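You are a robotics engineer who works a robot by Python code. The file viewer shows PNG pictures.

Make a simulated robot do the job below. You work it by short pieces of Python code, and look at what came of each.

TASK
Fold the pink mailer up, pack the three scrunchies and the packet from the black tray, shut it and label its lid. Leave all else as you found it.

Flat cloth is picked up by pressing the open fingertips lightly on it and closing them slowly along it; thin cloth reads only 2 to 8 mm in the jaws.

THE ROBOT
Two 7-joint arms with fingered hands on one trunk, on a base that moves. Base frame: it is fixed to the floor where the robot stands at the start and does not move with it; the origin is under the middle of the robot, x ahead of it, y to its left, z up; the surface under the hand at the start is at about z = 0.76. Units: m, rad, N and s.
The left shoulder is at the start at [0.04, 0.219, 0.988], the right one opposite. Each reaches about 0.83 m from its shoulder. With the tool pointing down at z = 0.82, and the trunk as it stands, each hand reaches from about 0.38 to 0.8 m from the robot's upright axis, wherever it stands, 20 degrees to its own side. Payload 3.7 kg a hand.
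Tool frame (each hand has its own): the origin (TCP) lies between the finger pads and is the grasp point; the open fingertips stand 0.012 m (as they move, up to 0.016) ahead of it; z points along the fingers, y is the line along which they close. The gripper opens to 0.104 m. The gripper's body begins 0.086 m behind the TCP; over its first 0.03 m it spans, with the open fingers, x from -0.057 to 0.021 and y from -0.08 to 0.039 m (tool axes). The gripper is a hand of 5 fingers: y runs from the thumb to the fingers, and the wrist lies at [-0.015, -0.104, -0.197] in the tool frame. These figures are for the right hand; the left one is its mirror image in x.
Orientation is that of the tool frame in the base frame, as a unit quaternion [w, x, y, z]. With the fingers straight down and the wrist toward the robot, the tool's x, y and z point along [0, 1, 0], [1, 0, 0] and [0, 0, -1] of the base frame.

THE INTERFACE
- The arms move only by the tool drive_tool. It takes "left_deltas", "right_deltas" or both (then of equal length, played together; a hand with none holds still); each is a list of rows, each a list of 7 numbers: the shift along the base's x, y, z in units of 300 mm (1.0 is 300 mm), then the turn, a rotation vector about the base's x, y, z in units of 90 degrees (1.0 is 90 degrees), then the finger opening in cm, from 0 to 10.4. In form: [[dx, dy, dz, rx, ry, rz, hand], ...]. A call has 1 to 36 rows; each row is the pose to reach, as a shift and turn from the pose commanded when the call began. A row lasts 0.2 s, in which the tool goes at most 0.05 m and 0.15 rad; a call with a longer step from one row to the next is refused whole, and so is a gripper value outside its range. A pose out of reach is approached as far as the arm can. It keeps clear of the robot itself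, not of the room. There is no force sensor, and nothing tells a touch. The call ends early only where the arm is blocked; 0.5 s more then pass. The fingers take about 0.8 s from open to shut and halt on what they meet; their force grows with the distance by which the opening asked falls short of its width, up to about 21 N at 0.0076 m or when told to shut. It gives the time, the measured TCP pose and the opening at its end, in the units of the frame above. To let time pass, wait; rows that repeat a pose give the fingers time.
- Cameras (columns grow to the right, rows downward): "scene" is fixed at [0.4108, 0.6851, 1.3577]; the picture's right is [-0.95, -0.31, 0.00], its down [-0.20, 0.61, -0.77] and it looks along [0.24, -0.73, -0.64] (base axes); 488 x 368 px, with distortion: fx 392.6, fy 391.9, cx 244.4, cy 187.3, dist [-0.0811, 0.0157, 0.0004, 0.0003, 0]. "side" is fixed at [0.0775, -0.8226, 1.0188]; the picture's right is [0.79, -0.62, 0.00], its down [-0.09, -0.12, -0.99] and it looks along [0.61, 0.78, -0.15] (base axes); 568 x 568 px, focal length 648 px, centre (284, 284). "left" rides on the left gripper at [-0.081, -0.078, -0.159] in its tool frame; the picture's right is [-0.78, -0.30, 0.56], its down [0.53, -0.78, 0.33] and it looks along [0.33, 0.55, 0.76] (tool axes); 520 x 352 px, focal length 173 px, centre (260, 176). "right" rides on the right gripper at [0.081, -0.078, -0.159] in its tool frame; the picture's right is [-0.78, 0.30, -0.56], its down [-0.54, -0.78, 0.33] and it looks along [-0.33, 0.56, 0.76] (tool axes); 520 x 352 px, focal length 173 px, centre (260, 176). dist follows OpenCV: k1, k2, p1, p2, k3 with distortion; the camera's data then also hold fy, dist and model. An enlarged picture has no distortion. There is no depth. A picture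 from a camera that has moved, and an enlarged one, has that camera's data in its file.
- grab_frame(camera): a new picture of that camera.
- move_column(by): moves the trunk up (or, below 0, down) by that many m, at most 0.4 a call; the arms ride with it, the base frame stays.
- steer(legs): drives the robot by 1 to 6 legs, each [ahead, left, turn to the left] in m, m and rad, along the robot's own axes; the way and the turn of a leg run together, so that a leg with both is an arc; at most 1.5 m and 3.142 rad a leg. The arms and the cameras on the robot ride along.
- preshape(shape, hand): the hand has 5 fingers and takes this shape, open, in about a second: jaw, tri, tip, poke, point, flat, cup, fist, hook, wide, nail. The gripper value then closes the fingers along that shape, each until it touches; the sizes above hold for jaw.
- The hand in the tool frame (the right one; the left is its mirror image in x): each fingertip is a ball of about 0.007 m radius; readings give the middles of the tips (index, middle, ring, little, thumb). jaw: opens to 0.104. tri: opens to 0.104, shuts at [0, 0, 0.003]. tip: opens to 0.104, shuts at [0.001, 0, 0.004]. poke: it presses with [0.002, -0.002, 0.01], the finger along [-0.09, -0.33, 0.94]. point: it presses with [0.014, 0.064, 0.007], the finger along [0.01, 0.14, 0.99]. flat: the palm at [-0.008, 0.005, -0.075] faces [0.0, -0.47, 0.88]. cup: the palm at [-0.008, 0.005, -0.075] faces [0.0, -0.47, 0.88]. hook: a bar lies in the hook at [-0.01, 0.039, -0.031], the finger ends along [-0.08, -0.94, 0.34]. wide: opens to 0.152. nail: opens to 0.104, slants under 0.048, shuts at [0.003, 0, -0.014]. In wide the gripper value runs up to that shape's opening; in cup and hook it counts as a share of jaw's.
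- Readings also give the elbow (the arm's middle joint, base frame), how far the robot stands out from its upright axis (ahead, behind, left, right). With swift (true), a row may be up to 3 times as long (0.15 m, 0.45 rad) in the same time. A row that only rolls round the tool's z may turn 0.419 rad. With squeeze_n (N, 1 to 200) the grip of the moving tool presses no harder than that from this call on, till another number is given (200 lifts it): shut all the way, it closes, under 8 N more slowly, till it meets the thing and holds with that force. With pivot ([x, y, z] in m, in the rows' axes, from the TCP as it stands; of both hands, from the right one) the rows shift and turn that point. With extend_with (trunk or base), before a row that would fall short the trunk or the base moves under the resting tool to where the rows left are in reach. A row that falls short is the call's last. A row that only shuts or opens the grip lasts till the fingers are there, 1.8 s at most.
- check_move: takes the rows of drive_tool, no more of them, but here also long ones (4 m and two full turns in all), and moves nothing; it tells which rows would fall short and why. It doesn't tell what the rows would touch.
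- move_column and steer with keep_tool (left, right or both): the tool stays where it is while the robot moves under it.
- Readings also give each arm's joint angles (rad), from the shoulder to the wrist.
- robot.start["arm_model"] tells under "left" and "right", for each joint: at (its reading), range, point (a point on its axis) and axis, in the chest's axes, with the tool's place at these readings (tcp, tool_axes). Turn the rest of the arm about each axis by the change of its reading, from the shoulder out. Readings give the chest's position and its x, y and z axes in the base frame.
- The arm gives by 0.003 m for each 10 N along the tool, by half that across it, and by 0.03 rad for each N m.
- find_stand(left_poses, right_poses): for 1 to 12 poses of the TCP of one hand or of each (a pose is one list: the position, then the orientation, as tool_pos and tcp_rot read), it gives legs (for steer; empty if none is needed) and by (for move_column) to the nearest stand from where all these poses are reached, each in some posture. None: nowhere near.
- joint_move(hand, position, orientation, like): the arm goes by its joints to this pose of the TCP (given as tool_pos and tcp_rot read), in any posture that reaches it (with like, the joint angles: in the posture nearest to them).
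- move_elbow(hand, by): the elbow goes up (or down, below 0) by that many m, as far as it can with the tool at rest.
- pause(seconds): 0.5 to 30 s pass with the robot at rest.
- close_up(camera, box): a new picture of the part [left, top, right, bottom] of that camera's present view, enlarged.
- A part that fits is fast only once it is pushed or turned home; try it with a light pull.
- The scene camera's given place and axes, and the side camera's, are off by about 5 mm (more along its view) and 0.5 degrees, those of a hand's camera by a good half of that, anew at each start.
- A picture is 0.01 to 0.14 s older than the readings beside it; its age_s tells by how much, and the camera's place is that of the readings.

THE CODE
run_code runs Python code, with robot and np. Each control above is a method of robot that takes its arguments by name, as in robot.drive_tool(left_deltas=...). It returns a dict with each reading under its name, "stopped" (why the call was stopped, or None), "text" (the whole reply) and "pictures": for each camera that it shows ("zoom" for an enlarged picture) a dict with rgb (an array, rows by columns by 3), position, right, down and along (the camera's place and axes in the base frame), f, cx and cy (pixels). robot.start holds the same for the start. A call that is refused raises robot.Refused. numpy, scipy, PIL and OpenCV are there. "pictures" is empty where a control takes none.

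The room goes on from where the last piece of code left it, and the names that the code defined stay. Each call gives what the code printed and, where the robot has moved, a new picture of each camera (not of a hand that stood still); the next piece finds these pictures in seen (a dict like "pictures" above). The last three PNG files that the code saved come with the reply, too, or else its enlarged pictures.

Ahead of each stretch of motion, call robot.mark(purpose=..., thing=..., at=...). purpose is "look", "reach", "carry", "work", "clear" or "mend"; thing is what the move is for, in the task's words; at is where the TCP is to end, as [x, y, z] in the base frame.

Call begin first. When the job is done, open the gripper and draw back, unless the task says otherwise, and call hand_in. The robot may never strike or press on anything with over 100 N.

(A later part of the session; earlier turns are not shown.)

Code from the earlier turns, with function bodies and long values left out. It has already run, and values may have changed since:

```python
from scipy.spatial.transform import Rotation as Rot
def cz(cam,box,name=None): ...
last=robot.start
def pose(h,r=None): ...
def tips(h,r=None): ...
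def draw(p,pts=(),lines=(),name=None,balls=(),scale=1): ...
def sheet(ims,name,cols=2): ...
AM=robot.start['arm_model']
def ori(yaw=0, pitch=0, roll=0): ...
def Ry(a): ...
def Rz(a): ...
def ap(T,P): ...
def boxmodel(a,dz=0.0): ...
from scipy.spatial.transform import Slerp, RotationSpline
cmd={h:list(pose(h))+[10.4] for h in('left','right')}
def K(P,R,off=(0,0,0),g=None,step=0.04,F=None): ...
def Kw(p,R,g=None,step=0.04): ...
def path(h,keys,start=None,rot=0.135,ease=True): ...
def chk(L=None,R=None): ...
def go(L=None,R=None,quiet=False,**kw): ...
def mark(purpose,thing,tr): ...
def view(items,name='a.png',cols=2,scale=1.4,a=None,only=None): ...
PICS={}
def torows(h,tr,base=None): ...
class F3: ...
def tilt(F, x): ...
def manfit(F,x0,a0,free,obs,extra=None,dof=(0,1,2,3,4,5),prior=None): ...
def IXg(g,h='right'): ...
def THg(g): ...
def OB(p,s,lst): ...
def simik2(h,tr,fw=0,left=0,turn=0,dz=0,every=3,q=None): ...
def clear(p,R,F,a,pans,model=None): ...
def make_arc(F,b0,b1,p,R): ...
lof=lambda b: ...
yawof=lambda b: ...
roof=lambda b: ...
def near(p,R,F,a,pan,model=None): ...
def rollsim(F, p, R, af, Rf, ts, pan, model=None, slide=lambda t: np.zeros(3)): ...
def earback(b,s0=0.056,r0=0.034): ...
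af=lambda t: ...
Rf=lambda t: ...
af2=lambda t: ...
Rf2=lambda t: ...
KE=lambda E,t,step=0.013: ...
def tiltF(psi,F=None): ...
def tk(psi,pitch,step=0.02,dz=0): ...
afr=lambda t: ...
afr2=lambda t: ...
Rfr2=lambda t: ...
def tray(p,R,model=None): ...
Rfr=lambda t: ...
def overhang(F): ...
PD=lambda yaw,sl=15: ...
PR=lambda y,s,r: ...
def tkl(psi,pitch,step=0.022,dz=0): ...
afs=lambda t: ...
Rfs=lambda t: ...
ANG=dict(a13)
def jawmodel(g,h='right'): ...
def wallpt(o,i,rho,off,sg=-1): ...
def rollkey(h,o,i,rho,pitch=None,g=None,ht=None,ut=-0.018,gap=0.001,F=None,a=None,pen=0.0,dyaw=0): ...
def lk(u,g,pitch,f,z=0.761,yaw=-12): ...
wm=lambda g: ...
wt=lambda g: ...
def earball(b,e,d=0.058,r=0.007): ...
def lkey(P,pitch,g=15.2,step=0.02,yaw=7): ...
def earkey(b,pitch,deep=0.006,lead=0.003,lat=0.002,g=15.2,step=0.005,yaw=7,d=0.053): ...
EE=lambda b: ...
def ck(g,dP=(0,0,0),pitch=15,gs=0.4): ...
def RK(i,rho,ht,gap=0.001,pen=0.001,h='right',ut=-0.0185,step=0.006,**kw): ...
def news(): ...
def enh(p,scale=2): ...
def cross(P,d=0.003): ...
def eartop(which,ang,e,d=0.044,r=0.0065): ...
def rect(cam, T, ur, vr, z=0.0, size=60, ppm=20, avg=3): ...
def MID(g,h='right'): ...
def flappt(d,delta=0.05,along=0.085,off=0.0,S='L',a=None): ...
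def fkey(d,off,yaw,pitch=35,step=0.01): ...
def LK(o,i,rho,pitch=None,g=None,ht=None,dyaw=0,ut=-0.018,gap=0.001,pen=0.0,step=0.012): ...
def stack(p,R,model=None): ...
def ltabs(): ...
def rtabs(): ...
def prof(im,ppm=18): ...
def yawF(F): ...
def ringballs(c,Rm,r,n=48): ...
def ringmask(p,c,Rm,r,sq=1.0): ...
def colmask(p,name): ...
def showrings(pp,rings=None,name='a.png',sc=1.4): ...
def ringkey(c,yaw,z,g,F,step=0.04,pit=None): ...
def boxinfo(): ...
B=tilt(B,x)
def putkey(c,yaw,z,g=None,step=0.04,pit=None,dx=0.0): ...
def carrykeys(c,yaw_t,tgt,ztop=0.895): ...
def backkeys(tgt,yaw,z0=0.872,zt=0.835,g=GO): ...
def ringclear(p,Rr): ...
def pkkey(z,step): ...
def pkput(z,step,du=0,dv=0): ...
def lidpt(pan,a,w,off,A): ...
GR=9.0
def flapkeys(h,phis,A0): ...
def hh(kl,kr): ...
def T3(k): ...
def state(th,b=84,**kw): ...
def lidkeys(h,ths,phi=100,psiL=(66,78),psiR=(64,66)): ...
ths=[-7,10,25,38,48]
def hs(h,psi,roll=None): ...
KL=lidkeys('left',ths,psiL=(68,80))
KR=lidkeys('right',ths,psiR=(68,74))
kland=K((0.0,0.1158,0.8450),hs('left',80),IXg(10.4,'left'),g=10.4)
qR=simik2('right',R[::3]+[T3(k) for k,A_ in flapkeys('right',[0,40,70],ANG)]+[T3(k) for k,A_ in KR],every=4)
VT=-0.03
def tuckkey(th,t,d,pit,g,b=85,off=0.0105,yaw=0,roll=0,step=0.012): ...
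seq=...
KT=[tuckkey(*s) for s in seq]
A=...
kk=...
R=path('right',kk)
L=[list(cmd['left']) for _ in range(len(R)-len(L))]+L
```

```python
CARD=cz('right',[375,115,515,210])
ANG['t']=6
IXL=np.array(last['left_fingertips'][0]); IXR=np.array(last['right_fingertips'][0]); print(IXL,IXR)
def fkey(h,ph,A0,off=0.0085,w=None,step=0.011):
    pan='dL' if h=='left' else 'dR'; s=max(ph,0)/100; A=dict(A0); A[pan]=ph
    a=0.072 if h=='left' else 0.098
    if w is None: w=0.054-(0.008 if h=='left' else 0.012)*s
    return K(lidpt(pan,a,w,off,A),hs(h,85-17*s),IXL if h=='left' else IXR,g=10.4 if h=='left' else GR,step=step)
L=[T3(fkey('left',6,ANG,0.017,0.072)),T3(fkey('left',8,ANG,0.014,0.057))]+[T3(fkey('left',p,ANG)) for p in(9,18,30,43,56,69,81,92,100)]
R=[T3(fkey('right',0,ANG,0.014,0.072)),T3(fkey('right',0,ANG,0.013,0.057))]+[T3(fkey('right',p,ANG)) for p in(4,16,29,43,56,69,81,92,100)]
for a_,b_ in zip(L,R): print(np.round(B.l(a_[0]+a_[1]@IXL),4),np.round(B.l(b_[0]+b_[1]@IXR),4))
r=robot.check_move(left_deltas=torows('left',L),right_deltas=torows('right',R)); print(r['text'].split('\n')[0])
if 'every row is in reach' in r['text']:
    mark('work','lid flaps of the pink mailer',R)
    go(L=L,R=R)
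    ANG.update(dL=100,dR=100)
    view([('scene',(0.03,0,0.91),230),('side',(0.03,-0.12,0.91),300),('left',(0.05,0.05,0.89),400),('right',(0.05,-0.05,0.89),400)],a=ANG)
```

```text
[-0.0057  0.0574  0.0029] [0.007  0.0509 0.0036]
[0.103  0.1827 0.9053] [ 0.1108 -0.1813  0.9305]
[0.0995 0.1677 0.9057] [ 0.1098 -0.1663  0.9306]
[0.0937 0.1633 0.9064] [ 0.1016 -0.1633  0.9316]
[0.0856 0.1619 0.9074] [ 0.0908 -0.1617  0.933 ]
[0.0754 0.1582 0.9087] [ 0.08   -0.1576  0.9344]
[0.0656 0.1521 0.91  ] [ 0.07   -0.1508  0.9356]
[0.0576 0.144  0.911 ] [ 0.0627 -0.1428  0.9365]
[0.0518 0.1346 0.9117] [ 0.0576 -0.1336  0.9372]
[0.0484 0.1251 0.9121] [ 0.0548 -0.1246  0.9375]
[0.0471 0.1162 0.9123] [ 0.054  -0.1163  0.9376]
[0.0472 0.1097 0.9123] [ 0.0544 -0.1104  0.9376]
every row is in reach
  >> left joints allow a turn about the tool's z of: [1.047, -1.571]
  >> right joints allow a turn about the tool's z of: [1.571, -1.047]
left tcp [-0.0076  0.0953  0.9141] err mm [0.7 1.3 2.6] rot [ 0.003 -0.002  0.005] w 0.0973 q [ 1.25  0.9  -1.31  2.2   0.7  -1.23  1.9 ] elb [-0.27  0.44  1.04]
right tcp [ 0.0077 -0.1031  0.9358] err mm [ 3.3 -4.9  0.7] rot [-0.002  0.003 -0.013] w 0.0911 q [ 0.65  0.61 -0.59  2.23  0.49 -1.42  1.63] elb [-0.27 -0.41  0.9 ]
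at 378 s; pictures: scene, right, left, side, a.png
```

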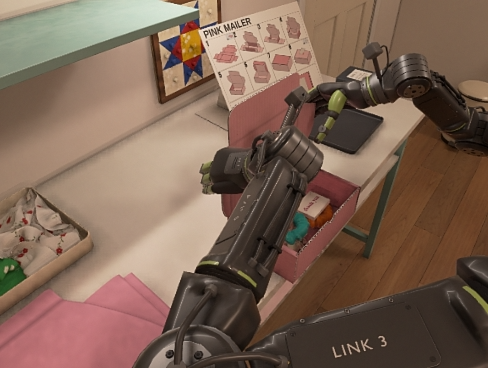

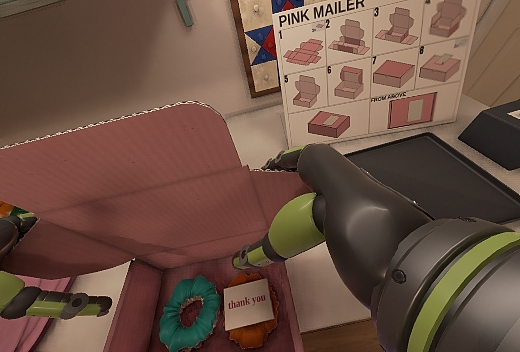

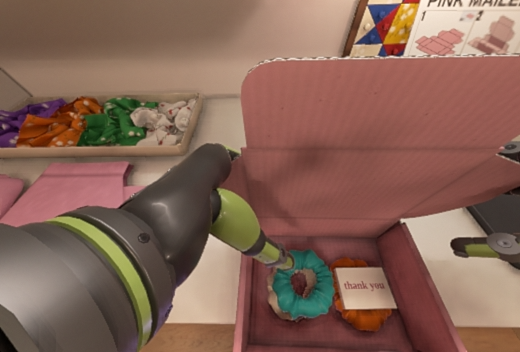

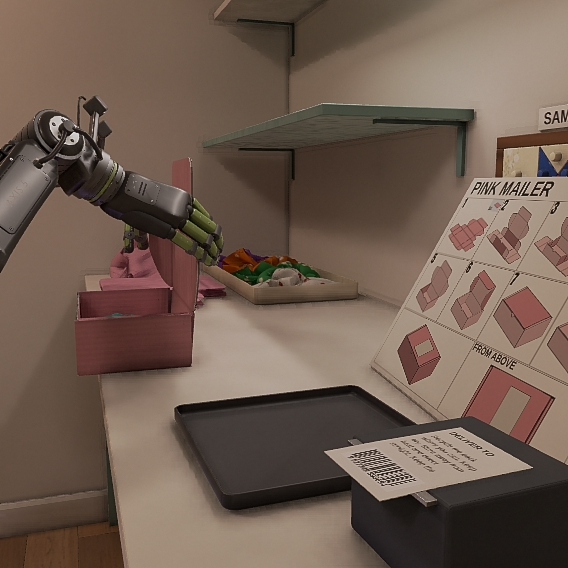

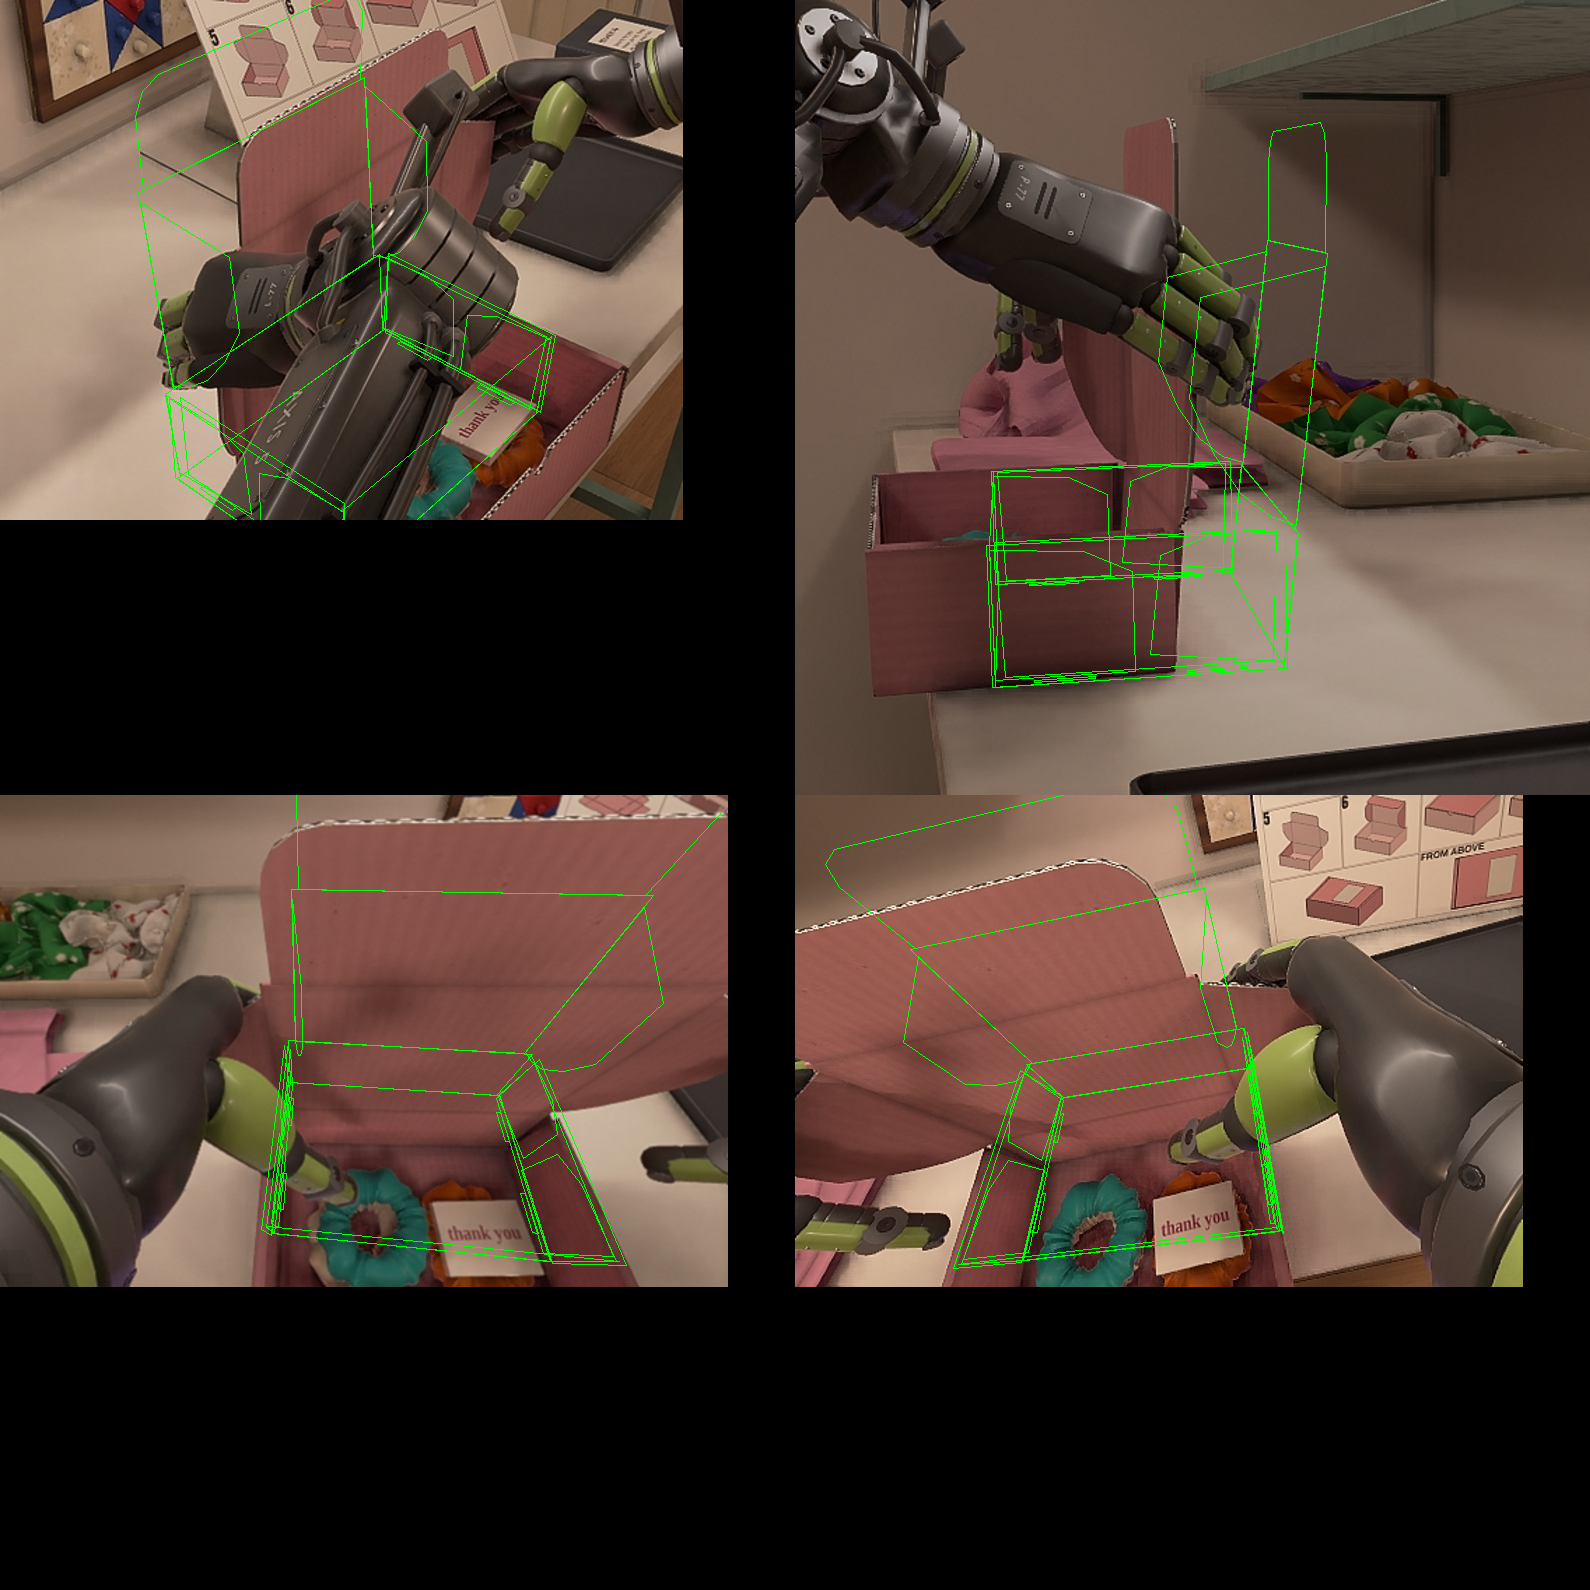

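```python
B=tilt(B,[-0.06,0,0,0,0,0]); ANG.update(dL=25,dR=20,l=5)
view([('scene',(0.03,0,0.89),210),('side',(0.03,-0.12,0.91),290),('left',(0.05,0.0,0.89),520),('right',(0.05,-0.0,0.89),520)],a=ANG)
```

```text
at 378 s; pictures: a.png
```

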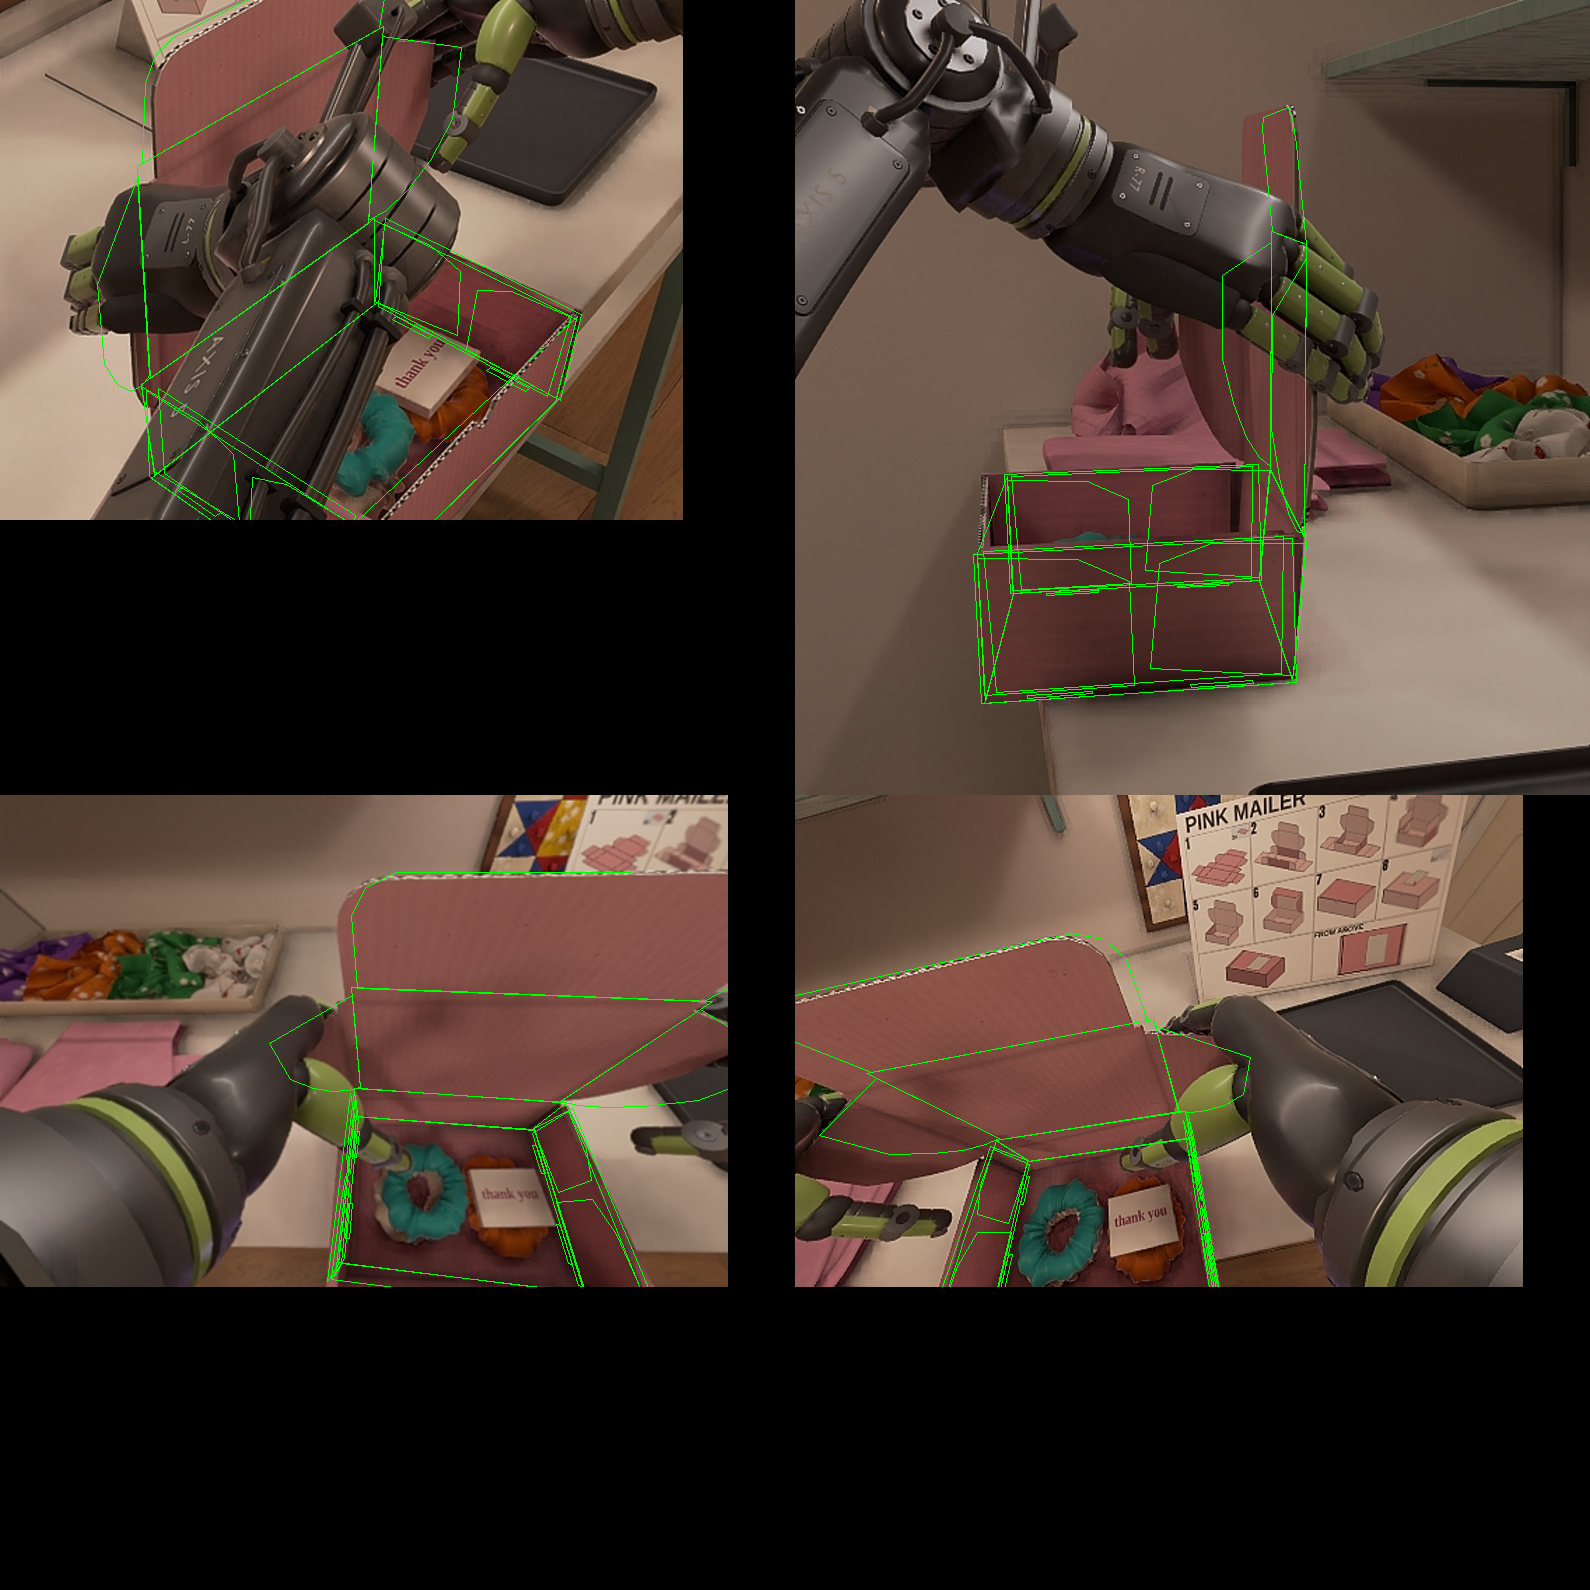

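```python
items=[('side',(0.0,-0.12,0.84),170),('scene',(0.08,-0.11,0.95),100),('right',(0.06,0.12,0.89),200),('left',(0.06,-0.12,0.89),220)]
view(items,a=ANG)
sheet([draw(PICS[i],scale=1.4) for i in range(4)],'a.png')
```

```text
at 378 s; pictures: a.png
```

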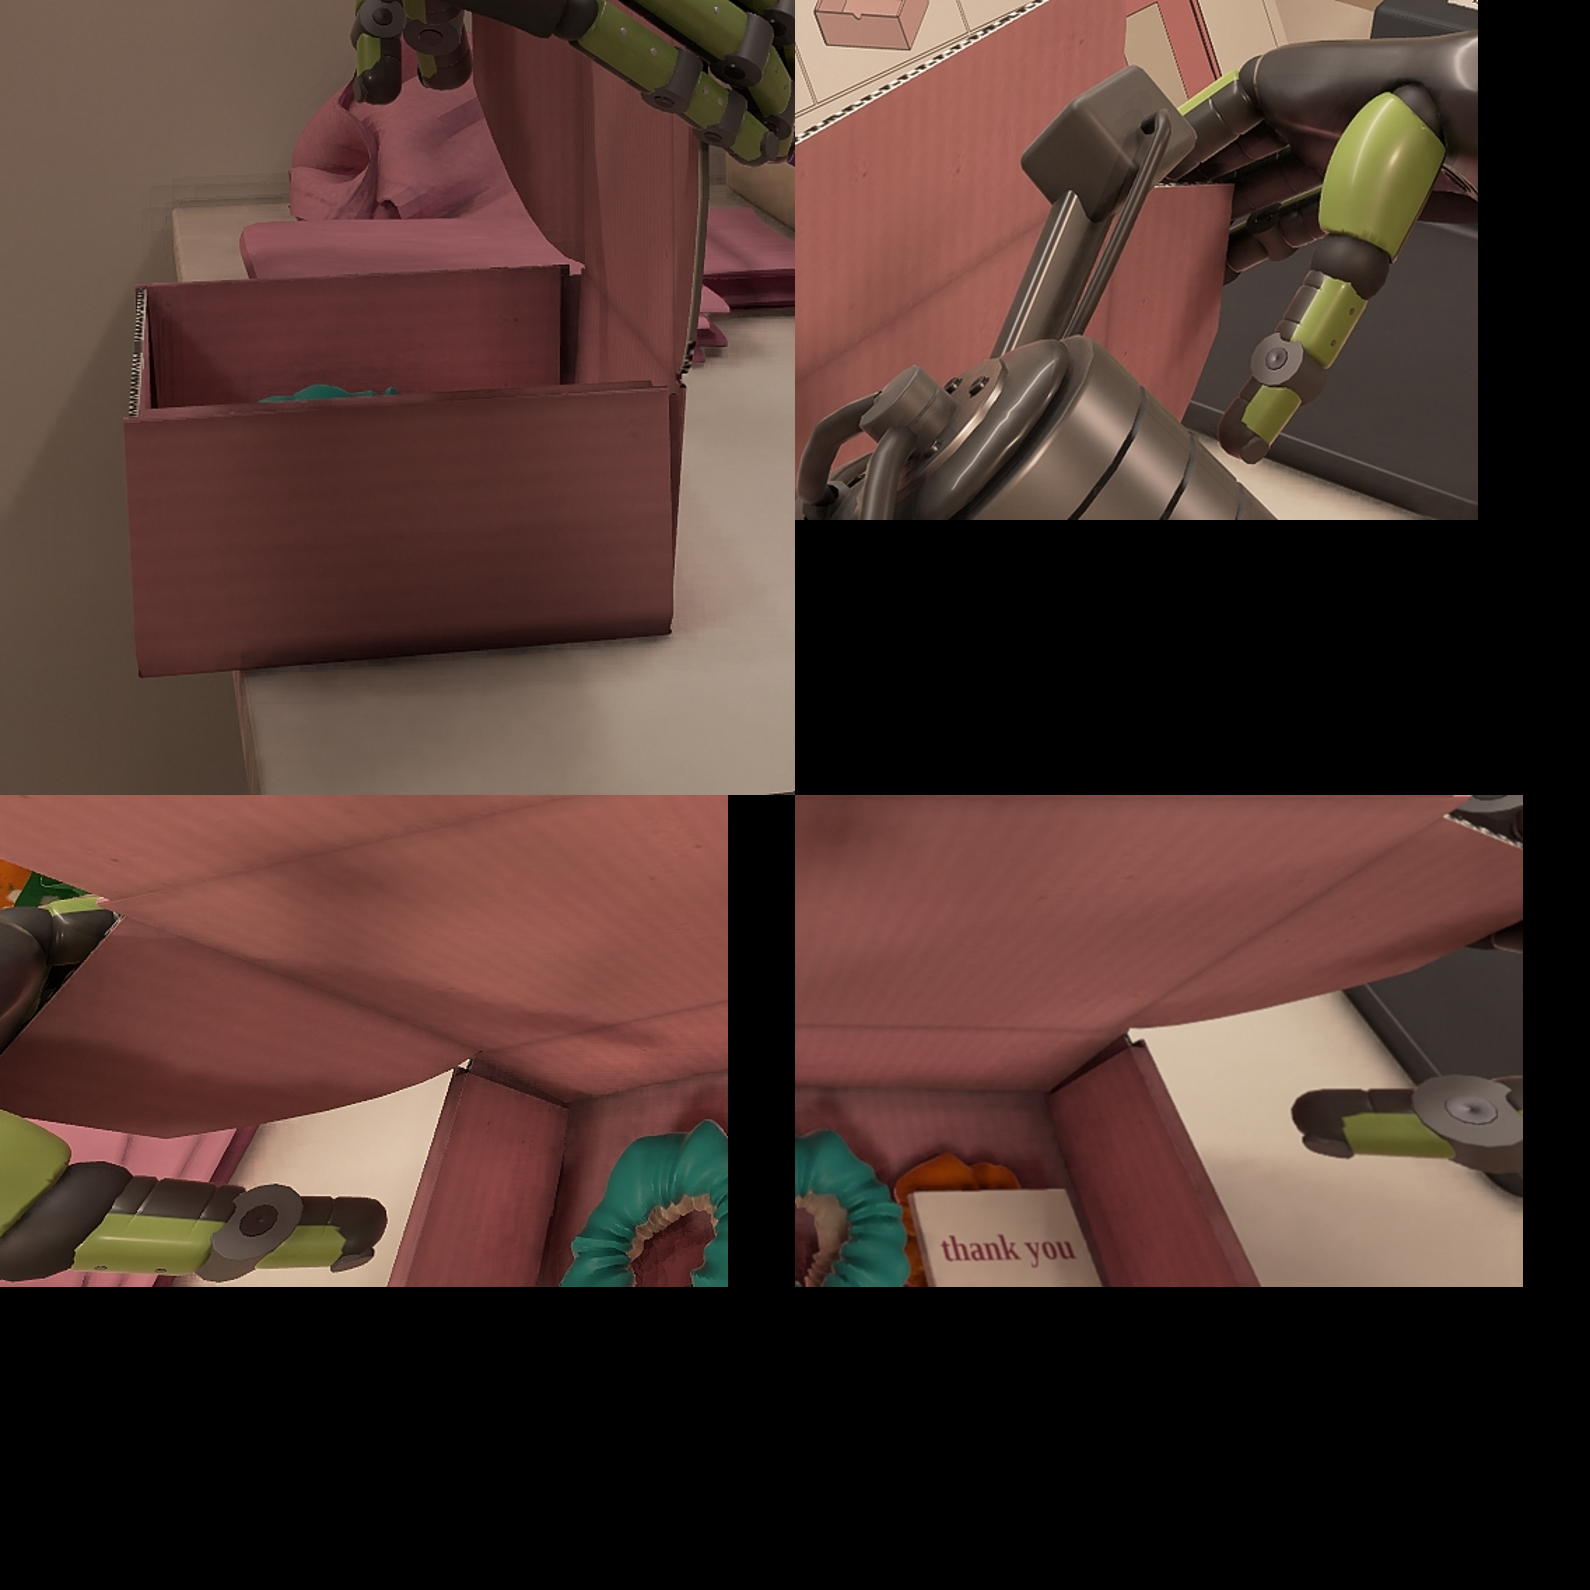

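```python
obs=OB(PICS[0],1.4,[((140,674),'oR',(-.0776,-.1195)),((124,421),'oR',(-.0776,-.195)),((670,630),'oR',(.0776,-.1195)),((566,267),'iL',(.0735,.2012)),((137,287),'oL',(-.0776,.195))])
obs+=OB(PICS[1],1.4,[((1233-795,184),'dR',(.269,-.1735)),((1220-795,318),'dR',(.215,-.1735))])
obs+=OB(PICS[2],1.4,[((167,1139-795),'dL',(.215,.1735)),((122,914-795),'dL',(.293,.1093)),((104,901-795),'l',(.300,.1093)),((480,1051-795),'l',(.150,.1093))])
obs+=OB(PICS[3],1.4,[((1412-795,969-795),'dR',(.215,-.1735)),((1446-795,817-795),'dR',(.293,-.1093)),((1128-795,1029-795),'l',(.150,-.1093))])
x,A=manfit(B,[0]*6,ANG,['b','l','dL','dR'],obs,dof=(0,1,5))
B=tilt(B,x); ANG=A; boxinfo()
print(np.round(B.l(tips('left')),4)); print(np.round(B.l(tips('right')),4))
for h in('left','right'):
    p,Rr=pose(h); print(h,near(p,Rr,B,ANG,['l','d'+h[0].upper()],jawmodel(10 if h=='left' else GR,h)) if False else clear(p,Rr,B,ANG,['l','t','d'+h[0].upper()],jawmodel(10 if h=='left' else GR,h)))
view([('scene',(0.03,0,0.89),210),('side',(0.03,-0.12,0.91),290),('left',(0.05,0.0,0.89),520),('right',(0.05,-0.0,0.89),520)],a=ANG)
```

```text
x [-0.0057  0.0004  0.      0.      0.      3.4335] {'b': 86.9, 'l': 1.6, 'dL': 31.8, 'dR': 1.1} res mm [ 0.1  1.6  0.7  0.9  1.7  1.5 -1.1  1.6  0.2  0.8 -0.4 -0.4 -1.3  4.6  3.   0.2  2.8  0.2 -0.3  0.5  4.6  2.3 -1.8  1.8  0.2  1.4 -5.9  4.3]
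box [-0.069  -0.0115  0.7615] 1.8 margins [-0.028, -0.023]
[[0.1201 0.1037 0.915 ]
 [0.117  0.1168 0.9045]
 [0.1124 0.1329 0.8986]
 [0.1034 0.1534 0.9064]
 [0.0083 0.0707 0.9131]]
[[ 0.1161 -0.1235  0.9382]
 [ 0.1113 -0.1347  0.9243]
 [ 0.1065 -0.1482  0.9153]
 [ 0.0952 -0.1722  0.9153]
 [ 0.021  -0.0827  0.9342]]
left {'l': (11.8, 'palm'), 't': (16.0, 'palm'), 'dL': (-3.3, 'palm'), 'table': (131.7, 'ring')}
right {'l': (28.5, 'ix'), 't': (43.8, 'ix3'), 'dR': (-3.2, 'ring3'), 'table': (148.8, 'ring')}
at 378 s; pictures: a.png
```

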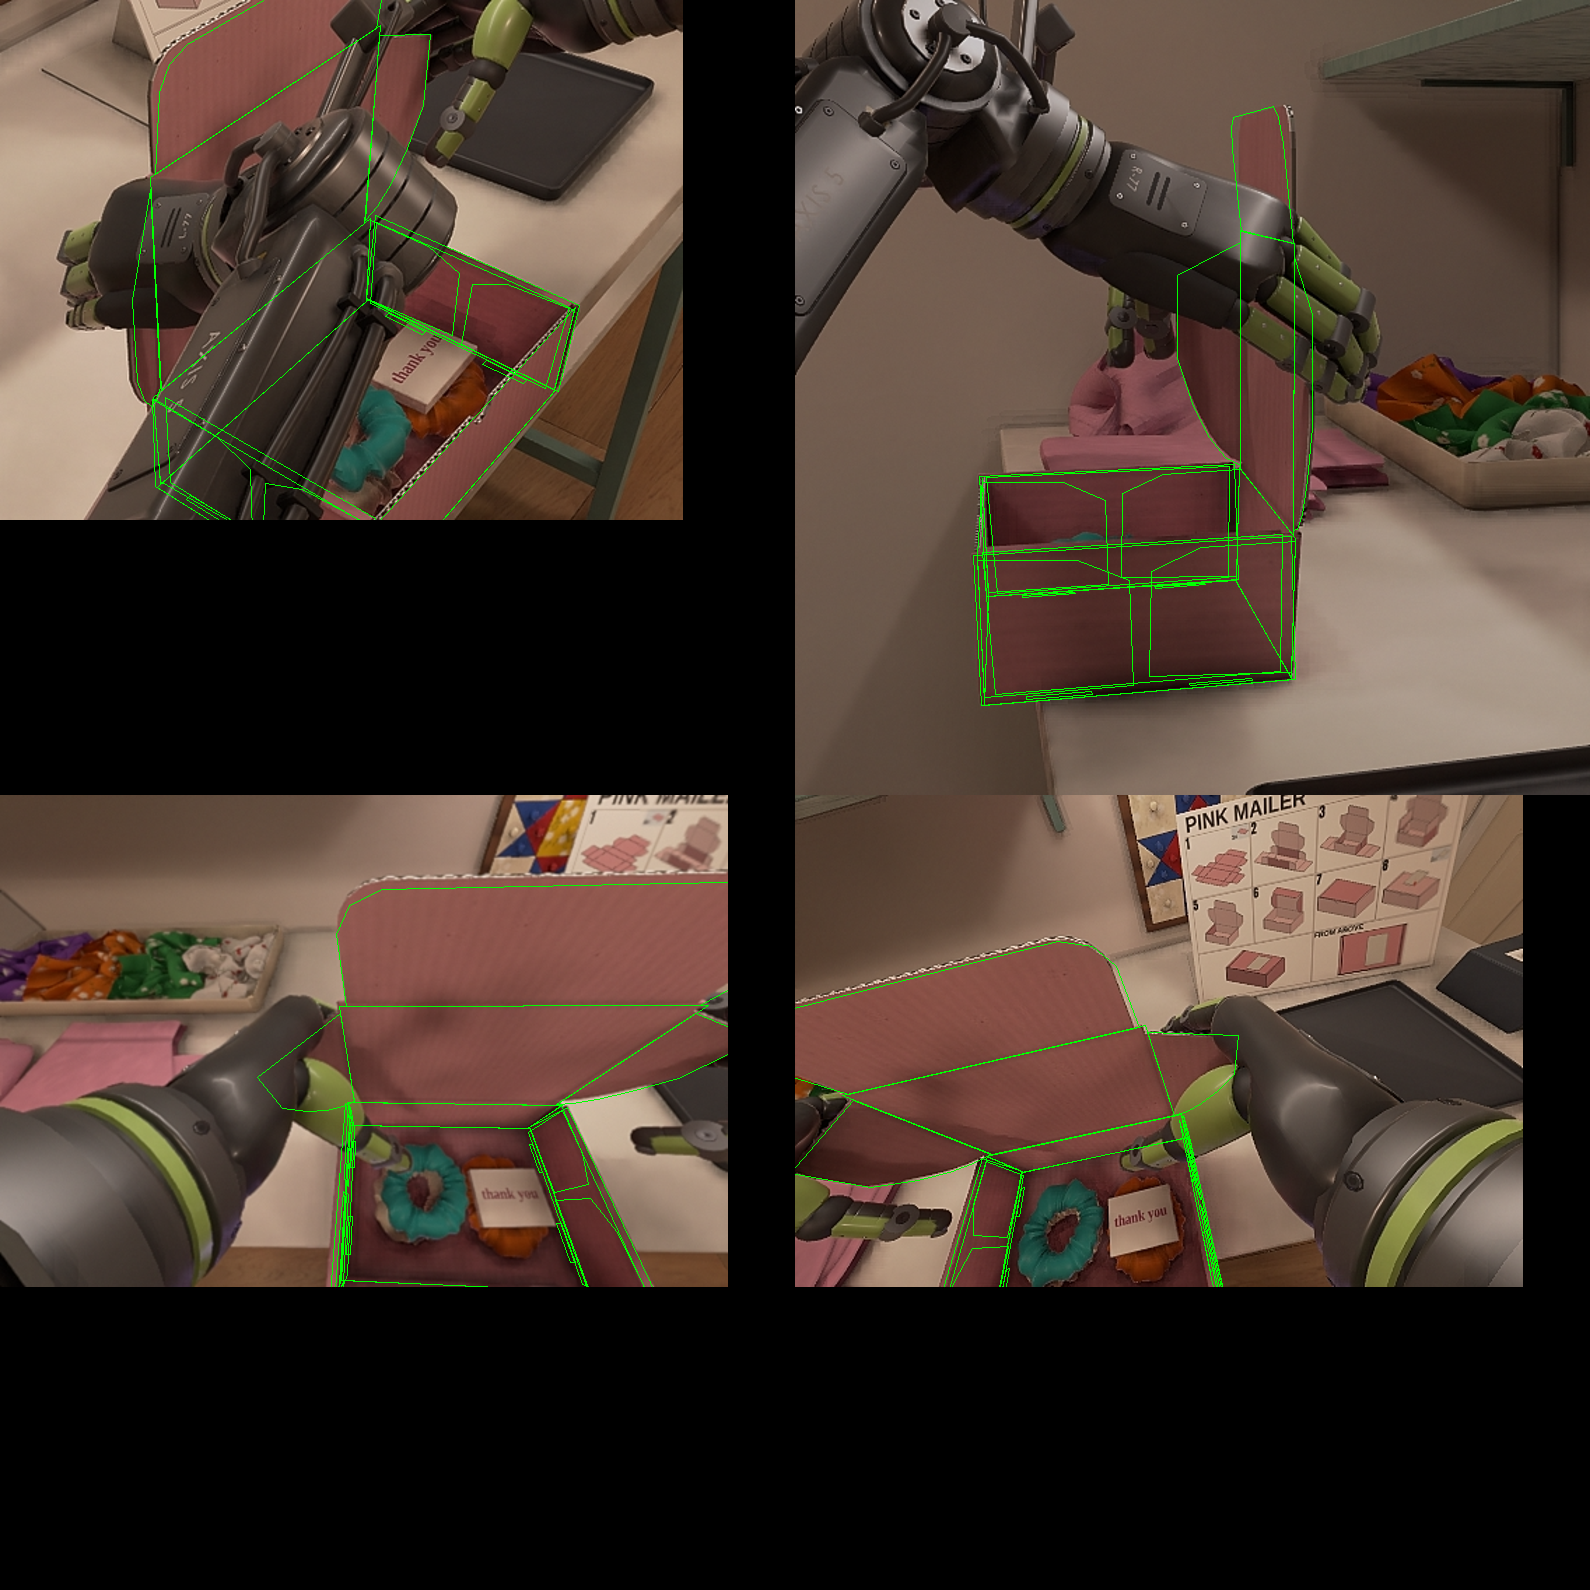

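```python
ANG.update(t=3,dL=28,dR=1.5)
def sideR(psi,rho,tiltz=0):
    # right hand from the right side: z at azimuth psi, y turned from +u-ish (rho=0) up over the top (rho=90) toward the robot
    z=Rz(psi)@Ry(tiltz)@np.array([1.,0,0]); y0=Rz(psi)@np.array([0,-1.,0]); up=np.cross(y0,z); up*=np.sign(up[2])
    y=np.cos(np.radians(rho))*y0+np.sin(np.radians(rho))*up; return np.c_[np.cross(y,z),y,z]
from scipy.optimize import fsolve
def tuckfold(t,A0,ath=0.138,d=0.046,psi=72,vth=-0.083,gap=0.0,nth=0.0105,x0=(80,5.5)):
    A=dict(A0,t=t); M=boxmodel(A); Pth=ap(M['l'][0],[0.150+ath,vth,nth]); Ti=np.linalg.inv(M['t'][0])
    def loc(x):
        R=sideR(psi,x[0]); return ap(Ti,Pth+R@(IXg(x[1])-THg(x[1])))
    x=fsolve(lambda x:(loc(x)[[0,2]]-[0.3+d,-0.0085-gap])*1000,x0)
    return K(Pth,sideR(psi,x[0]),THg(x[1]),g=float(x[1]),step=0.012),A,x,loc(x)
for t in(3,15,30,45,60,75,90):
    k,A,x,l=tuckfold(t,ANG,ath=0.138 if t<70 else 0.134,x0=(75+t*0.6,5))
    print(t,np.round(x,1),np.round(l,4),clear(k['p'],k['R'],B,A,['l','t','dR','oR'],jawmodel(k['g'])))
```

```text
3 [66.5  4.6] [ 0.346  -0.0873 -0.0085] {'l': (1.0, 'th'), 't': (-2.8, 'ix2'), 'dR': (10.3, 'th2'), 'oR': (107.8, 'wrist'), 'table': (102.3, 'wrist')}
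15 [76.   4.4] [ 0.346  -0.0842 -0.0085] {'l': (0.9, 'th'), 't': (-2.2, 'ix2'), 'dR': (9.3, 'th2'), 'oR': (107.1, 'th3'), 'table': (99.9, 'wrist')}
30 [88.2  4.2] [ 0.346  -0.0803 -0.0085] {'l': (0.8, 'th'), 't': (-1.2, 'ix2'), 'dR': (7.8, 'th3'), 'oR': (105.5, 'th3'), 'table': (99.6, 'wrist')}
45 [100.8   3.9] [ 0.346  -0.0767 -0.0085] {'l': (0.7, 'th'), 't': (-0.7, 'ix2'), 'dR': (4.5, 'th3'), 'oR': (97.2, 'cam'), 'table': (102.7, 'wrist')}
60 [113.9   3.5] [ 0.346  -0.0737 -0.0085] {'l': (0.2, 'th2'), 't': (-0.1, 'ix'), 'dR': (0.9, 'th3'), 'oR': (93.2, 'cam'), 'table': (101.8, 'cam')}
75 [124.6   3.5] [ 0.346  -0.0714 -0.0085] {'l': (-0.5, 'th2'), 't': (-0.1, 'ix'), 'dR': (-1.9, 'th3'), 'oR': (92.2, 'cam'), 'table': (89.4, 'cam')}
90 [137.9   3. ] [ 0.346  -0.0701 -0.0085] {'l': (-1.3, 'th2'), 't': (-0.1, 'ix'), 'dR': (-5.6, 'th3'), 'oR': (96.5, 'cam'), 'table': (82.7, 'cam')}
at 378 s; pictures: none, as the robot has not moved
```

```python
PSI=69
def tuckfree(t,rho,g,A0,d=0.046,v=-0.074):
    A=dict(A0,t=t); P=ap(boxmodel(A)['t'][0],[0.3+d,v,-0.0085]); return K(P,sideR(PSI,rho),IXg(g),g=g,step=0.012),A
k0,A0_,x0_,l0=tuckfold(3,ANG,psi=PSI,gap=0.011,nth=0.0185,d=0.043,x0=(55,5.5)); print(x0_,l0)
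p0,R0,_=cmd['right']; Rm=Slerp([0,1],Rot.from_matrix([R0,k0['R']]))([0.15,0.55]).as_matrix()
k1=Kw(p0+B.R@np.array([0.008,-0.014,0.012]),Rm[0],g=8.8,step=0.02)
k2=Kw(B.w([0.074,-0.118,0.982]),Rm[1],g=7.5,step=0.02)
R=path('right',[k1,k2,k0])
for p,Rr,gg in R: print(np.round(B.l(p),3),round(gg,1),clear(p,Rr,B,ANG,['l','t','dR'],jawmodel(gg)))
def pinchkey(h,ph,A0,g,F=None,a=0.092,w=0.036,lag=0,step=0.012):
    pan='dL' if h=='left' else 'dR'; A=dict(A0); A[pan]=ph
    return K(lidpt(pan,a,w,0,A),hs(h,90-ph+lag),(0,0,0.003),g=g,step=step,F=F)
p0,R0,_=cmd['left']
kl=[Kw(p0+B.R@np.array([0.006,0.022,0.004]),R0,g=9.0,step=0.012),pinchkey('left',27,ANG,3.6)]
L=path('left',kl)
for p,Rr,gg in L: print(np.round(B.l(p),3),round(gg,1),clear(p,Rr,B,dict(ANG,dL=27),['l','t','dL'],jawmodel(gg,'left')))
TF=[tuckfold(t,ANG,psi=PSI,ath=0.138,x0=(70+t*0.7,4.5))[:2] for t in(3,15,30,45,60)]+[tuckfree(75,116,3.7,ANG),tuckfree(90,118,3.8,ANG),tuckfree(105,121,3.9,ANG),tuckfree(121,126,4.0,ANG)]
for k,A in TF: print(A['t'],np.round(B.l(k['p']),3),round(k['g'],1),clear(k['p'],k['R'],B,A,['l','t','dR','oR'],jawmodel(k['g'])))
q=simik2('right',R+[T3(k) for k,A in TF],every=2)
r=chk(L=L,R=R+[T3(k) for k,A in TF])
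```

```text
[49.3237  5.301 ] [ 0.343  -0.0957 -0.0195]
[ 0.069 -0.111  0.94 ] 8.9 {'l': (30.3, 'ix'), 't': (44.1, 'ix2'), 'dR': (1.2, 'ring3'), 'table': (155.4, 'ring')}
[ 0.072 -0.117  0.951] 8.7 {'l': (33.4, 'ix'), 't': (40.1, 'ix2'), 'dR': (11.6, 'ring3'), 'table': (167.5, 'lit')}
[ 0.073 -0.118  0.963] 8.3 {'l': (30.2, 'ix'), 't': (32.8, 'ix'), 'dR': (16.5, 'lit2'), 'table': (180.5, 'th')}
[ 0.074 -0.118  0.974] 7.9 {'l': (27.5, 'ix'), 't': (28.7, 'ix'), 'dR': (21.5, 'lit2'), 'table': (188.0, 'th')}
[ 0.074 -0.118  0.983] 7.4 {'l': (28.9, 'ix'), 't': (24.9, 'ix'), 'dR': (27.4, 'lit2'), 'table': (187.6, 'wrist')}
[ 0.076 -0.115  0.989] 6.8 {'l': (30.3, 'mid'), 't': (19.5, 'ix'), 'dR': (31.4, 'th'), 'table': (166.5, 'wrist')}
[ 0.079 -0.108  0.994] 6.2 {'l': (22.9, 'th'), 't': (14.1, 'ix'), 'dR': (25.3, 'th'), 'table': (145.5, 'wrist')}
[ 0.083 -0.099  0.998] 5.6 {'l': (14.1, 'th'), 't': (10.1, 'ix2'), 'dR': (19.1, 'palm'), 'table': (124.5, 'wrist')}
[ 0.085 -0.093  1.   ] 5.3 {'l': (9.1, 'th'), 't': (9.2, 'ix2'), 'dR': (12.0, 'palm'), 'table': (113.0, 'wrist')}
[0.066 0.098 0.912] 9.9 {'l': (17.7, 'palm'), 't': (22.0, 'palm'), 'dL': (-2.0, 'palm'), 'table': (129.8, 'ring')}
[0.069 0.111 0.915] 9.1 {'l': (30.7, 'palm'), 't': (35.0, 'palm'), 'dL': (9.2, 'palm'), 'table': (132.6, 'ring')}
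[0.069 0.123 0.92 ] 7.0 {'l': (27.8, 'ix'), 't': (48.4, 'palm'), 'dL': (18.0, 'palm'), 'table': (136.9, 'ring')}
[0.067 0.136 0.926] 4.8 {'l': (28.6, 'ix'), 't': (59.9, 'ix2'), 'dL': (20.8, 'ix'), 'table': (143.4, 'ring')}
[0.065 0.143 0.93 ] 3.6 {'l': (30.9, 'ix'), 't': (59.4, 'ix2'), 'dL': (16.2, 'ix'), 'table': (147.7, 'ring')}
3 [ 0.084 -0.089  1.002] 4.6 {'l': (1.0, 'th'), 't': (-3.5, 'ix2'), 'dR': (11.3, 'th2'), 'oR': (106.1, 'wrist'), 'table': (102.4, 'wrist')}
15 [ 0.079 -0.087  1.002] 4.4 {'l': (0.9, 'th'), 't': (-3.0, 'ix2'), 'dR': (10.3, 'th2'), 'oR': (107.1, 'th3'), 'table': (99.9, 'wrist')}
30 [ 0.073 -0.085  1.002] 4.2 {'l': (0.8, 'th'), 't': (-1.7, 'ix2'), 'dR': (8.8, 'th2'), 'oR': (101.3, 'cam'), 'table': (99.6, 'wrist')}
45 [ 0.068 -0.083  1.   ] 3.9 {'l': (0.7, 'th'), 't': (-0.9, 'ix2'), 'dR': (6.4, 'th3'), 'oR': (92.1, 'cam'), 'table': (102.9, 'wrist')}
60 [ 0.063 -0.081  0.997] 3.6 {'l': (0.5, 'th2'), 't': (-0.3, 'ix2'), 'dR': (2.8, 'th3'), 'oR': (88.5, 'cam'), 'table': (101.4, 'cam')}
75 [ 0.057 -0.083  0.986] 3.7 {'l': (5.5, 'th2'), 't': (-0.1, 'ix'), 'dR': (7.5, 'th3'), 'oR': (86.1, 'cam'), 'table': (90.1, 'cam')}
90 [ 0.053 -0.084  0.975] 3.8 {'l': (7.4, 'th2'), 't': (-0.0, 'ix'), 'dR': (9.1, 'th3'), 'oR': (83.2, 'cam'), 'table': (77.5, 'cam')}
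105 [ 0.054 -0.084  0.963] 3.9 {'l': (5.3, 'th2'), 't': (-0.0, 'ix'), 'dR': (6.6, 'th3'), 'oR': (73.0, 'th3'), 'table': (64.3, 'cam')}
121 [ 0.058 -0.085  0.952] 4.0 {'l': (-1.6, 'th2'), 't': (-0.0, 'ix'), 'dR': (-1.1, 'th3'), 'oR': (63.4, 'th3'), 'table': (50.8, 'cam')}
0 [ 0.6   0.64 -0.56  2.23  0.48 -1.28  1.59] err 0.000 0.00 elb [-0.3  -0.43  0.89] wr [-0.16 -0.23  1.05] d 0.306
2 [ 0.44  0.72 -0.48  2.23  0.44 -0.87  1.51] err 0.000 0.00 elb [-0.34 -0.45  0.88] wr [-0.16 -0.26  1.02] d 0.306
4 [ 0.33  0.74 -0.44  2.16  0.41 -0.45  1.42] err 0.000 0.00 elb [-0.37 -0.45  0.88] wr [-0.16 -0.28  0.99] d 0.325
6 [ 0.34  0.72 -0.5   1.99  0.39 -0.01  1.34] err 0.000 0.00 elb [-0.36 -0.45  0.87] wr [-0.13 -0.28  0.94] d 0.365
8 [ 0.42  0.66 -0.6   1.81  0.35  0.31  1.3 ] err 0.000 0.00 elb [-0.34 -0.43  0.87] wr [-0.1  -0.27  0.91] d 0.408
10 [ 0.52  0.64 -0.67  1.63  0.15  0.68  1.14] err 0.000 0.00 elb [-0.32 -0.42  0.88] wr [-0.06 -0.28  0.9 ] d 0.448
12 [ 0.61  0.61 -0.69  1.49 -0.04  0.97  0.96] err 0.000 0.00 elb [-0.3  -0.42  0.89] wr [-0.03 -0.29  0.9 ] d 0.476
14 [ 0.64  0.6  -0.69  1.43 -0.15  1.14  0.82] err 0.000 0.00 elb [-0.29 -0.41  0.89] wr [-0.02 -0.3   0.9 ] d 0.488
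16 [ 0.63  0.59 -0.7   1.36 -0.19  1.22  0.74] err 0.000 0.00 elb [-0.29 -0.41  0.89] wr [-0.01 -0.3   0.88] d 0.499
17 [ 0.66  0.57 -0.71  1.29 -0.24  1.3   0.68] err 0.000 0.00 elb [-0.28 -0.4   0.89] wr [-0.   -0.3   0.88] d 0.511
18 rows; every row is in reach
left fingertips at the last pose, as now bent (base frame): [[0.658, 0.207, 0.933], [0.656, 0.22, 0.922], [0.655, 0.236, 0.916], [0.65, 0.259, 0.923], [0.54, 0.2, 0.931]]
right fingertips at the last pose, as now bent (base frame): [[0.488, 0.023, 0.99], [0.498, 0.014, 1.0], [0.504, 0.003, 1.012], [0.502, -0.019, 1.022], [0.536, -0.022, 0.908]]
at 378 s; pictures: scene, side
```

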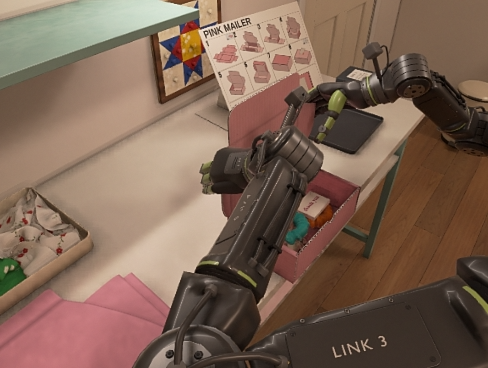

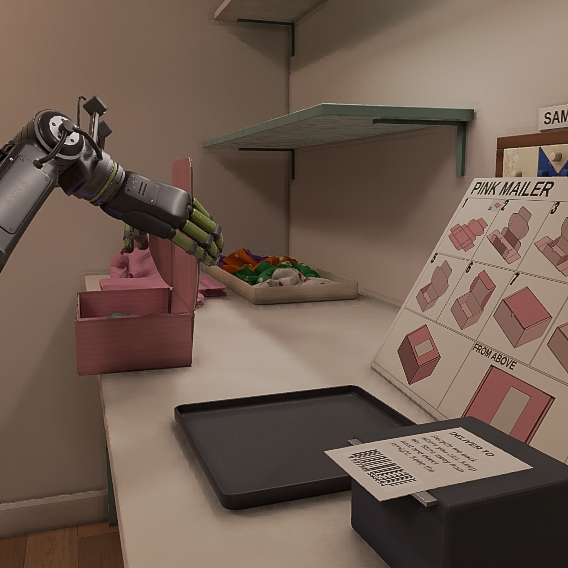

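```python
mark('mend','tuck of the pink mailer',R)
ok=go(L=L,R=R)
print(np.round(B.l(tips('left')),4)); print(np.round(B.l(tips('right')),4))
view([('scene',(0.05,0,0.93),190),('side',(0.03,-0.12,0.91),290),('left',(0.06,0.1,0.93),300),('right',(0.06,-0.09,0.98),350)],a=ANG)
```

```text
>> left joints allow a turn about the tool's z of: [1.047, -1.396]
  >> right joints allow a turn about the tool's z of: [2.967, -6.283]
left tcp [0.066  0.142  0.9314] err mm [ 0.5 -0.9  1.1] rot [-0.004 -0.001 -0.005] w 0.0348 q [ 1.26  1.01 -1.25  2.24  0.73 -1.29  1.95] elb [-0.2   0.47  1.05]
right tcp [ 0.0875 -0.0925  0.9998] err mm [2.2 0.3 0.2] rot [0.004 0.003 0.002] w 0.0573 q [ 0.42  0.66 -0.6   1.81  0.37  0.32  1.29] elb [-0.29 -0.41  0.87]
[[0.0911 0.1468 0.9314]
 [0.0851 0.159  0.9213]
 [0.0776 0.1735 0.9138]
 [0.0724 0.1922 0.9167]
 [0.0435 0.1283 0.9292]]
[[ 0.1056 -0.0958  1.0294]
 [ 0.1168 -0.099   1.0183]
 [ 0.1273 -0.1075  1.0078]
 [ 0.1348 -0.1233  0.9996]
 [ 0.0666 -0.0804  0.9717]]
at 380 s; pictures: scene, right, left, side, a.png
```

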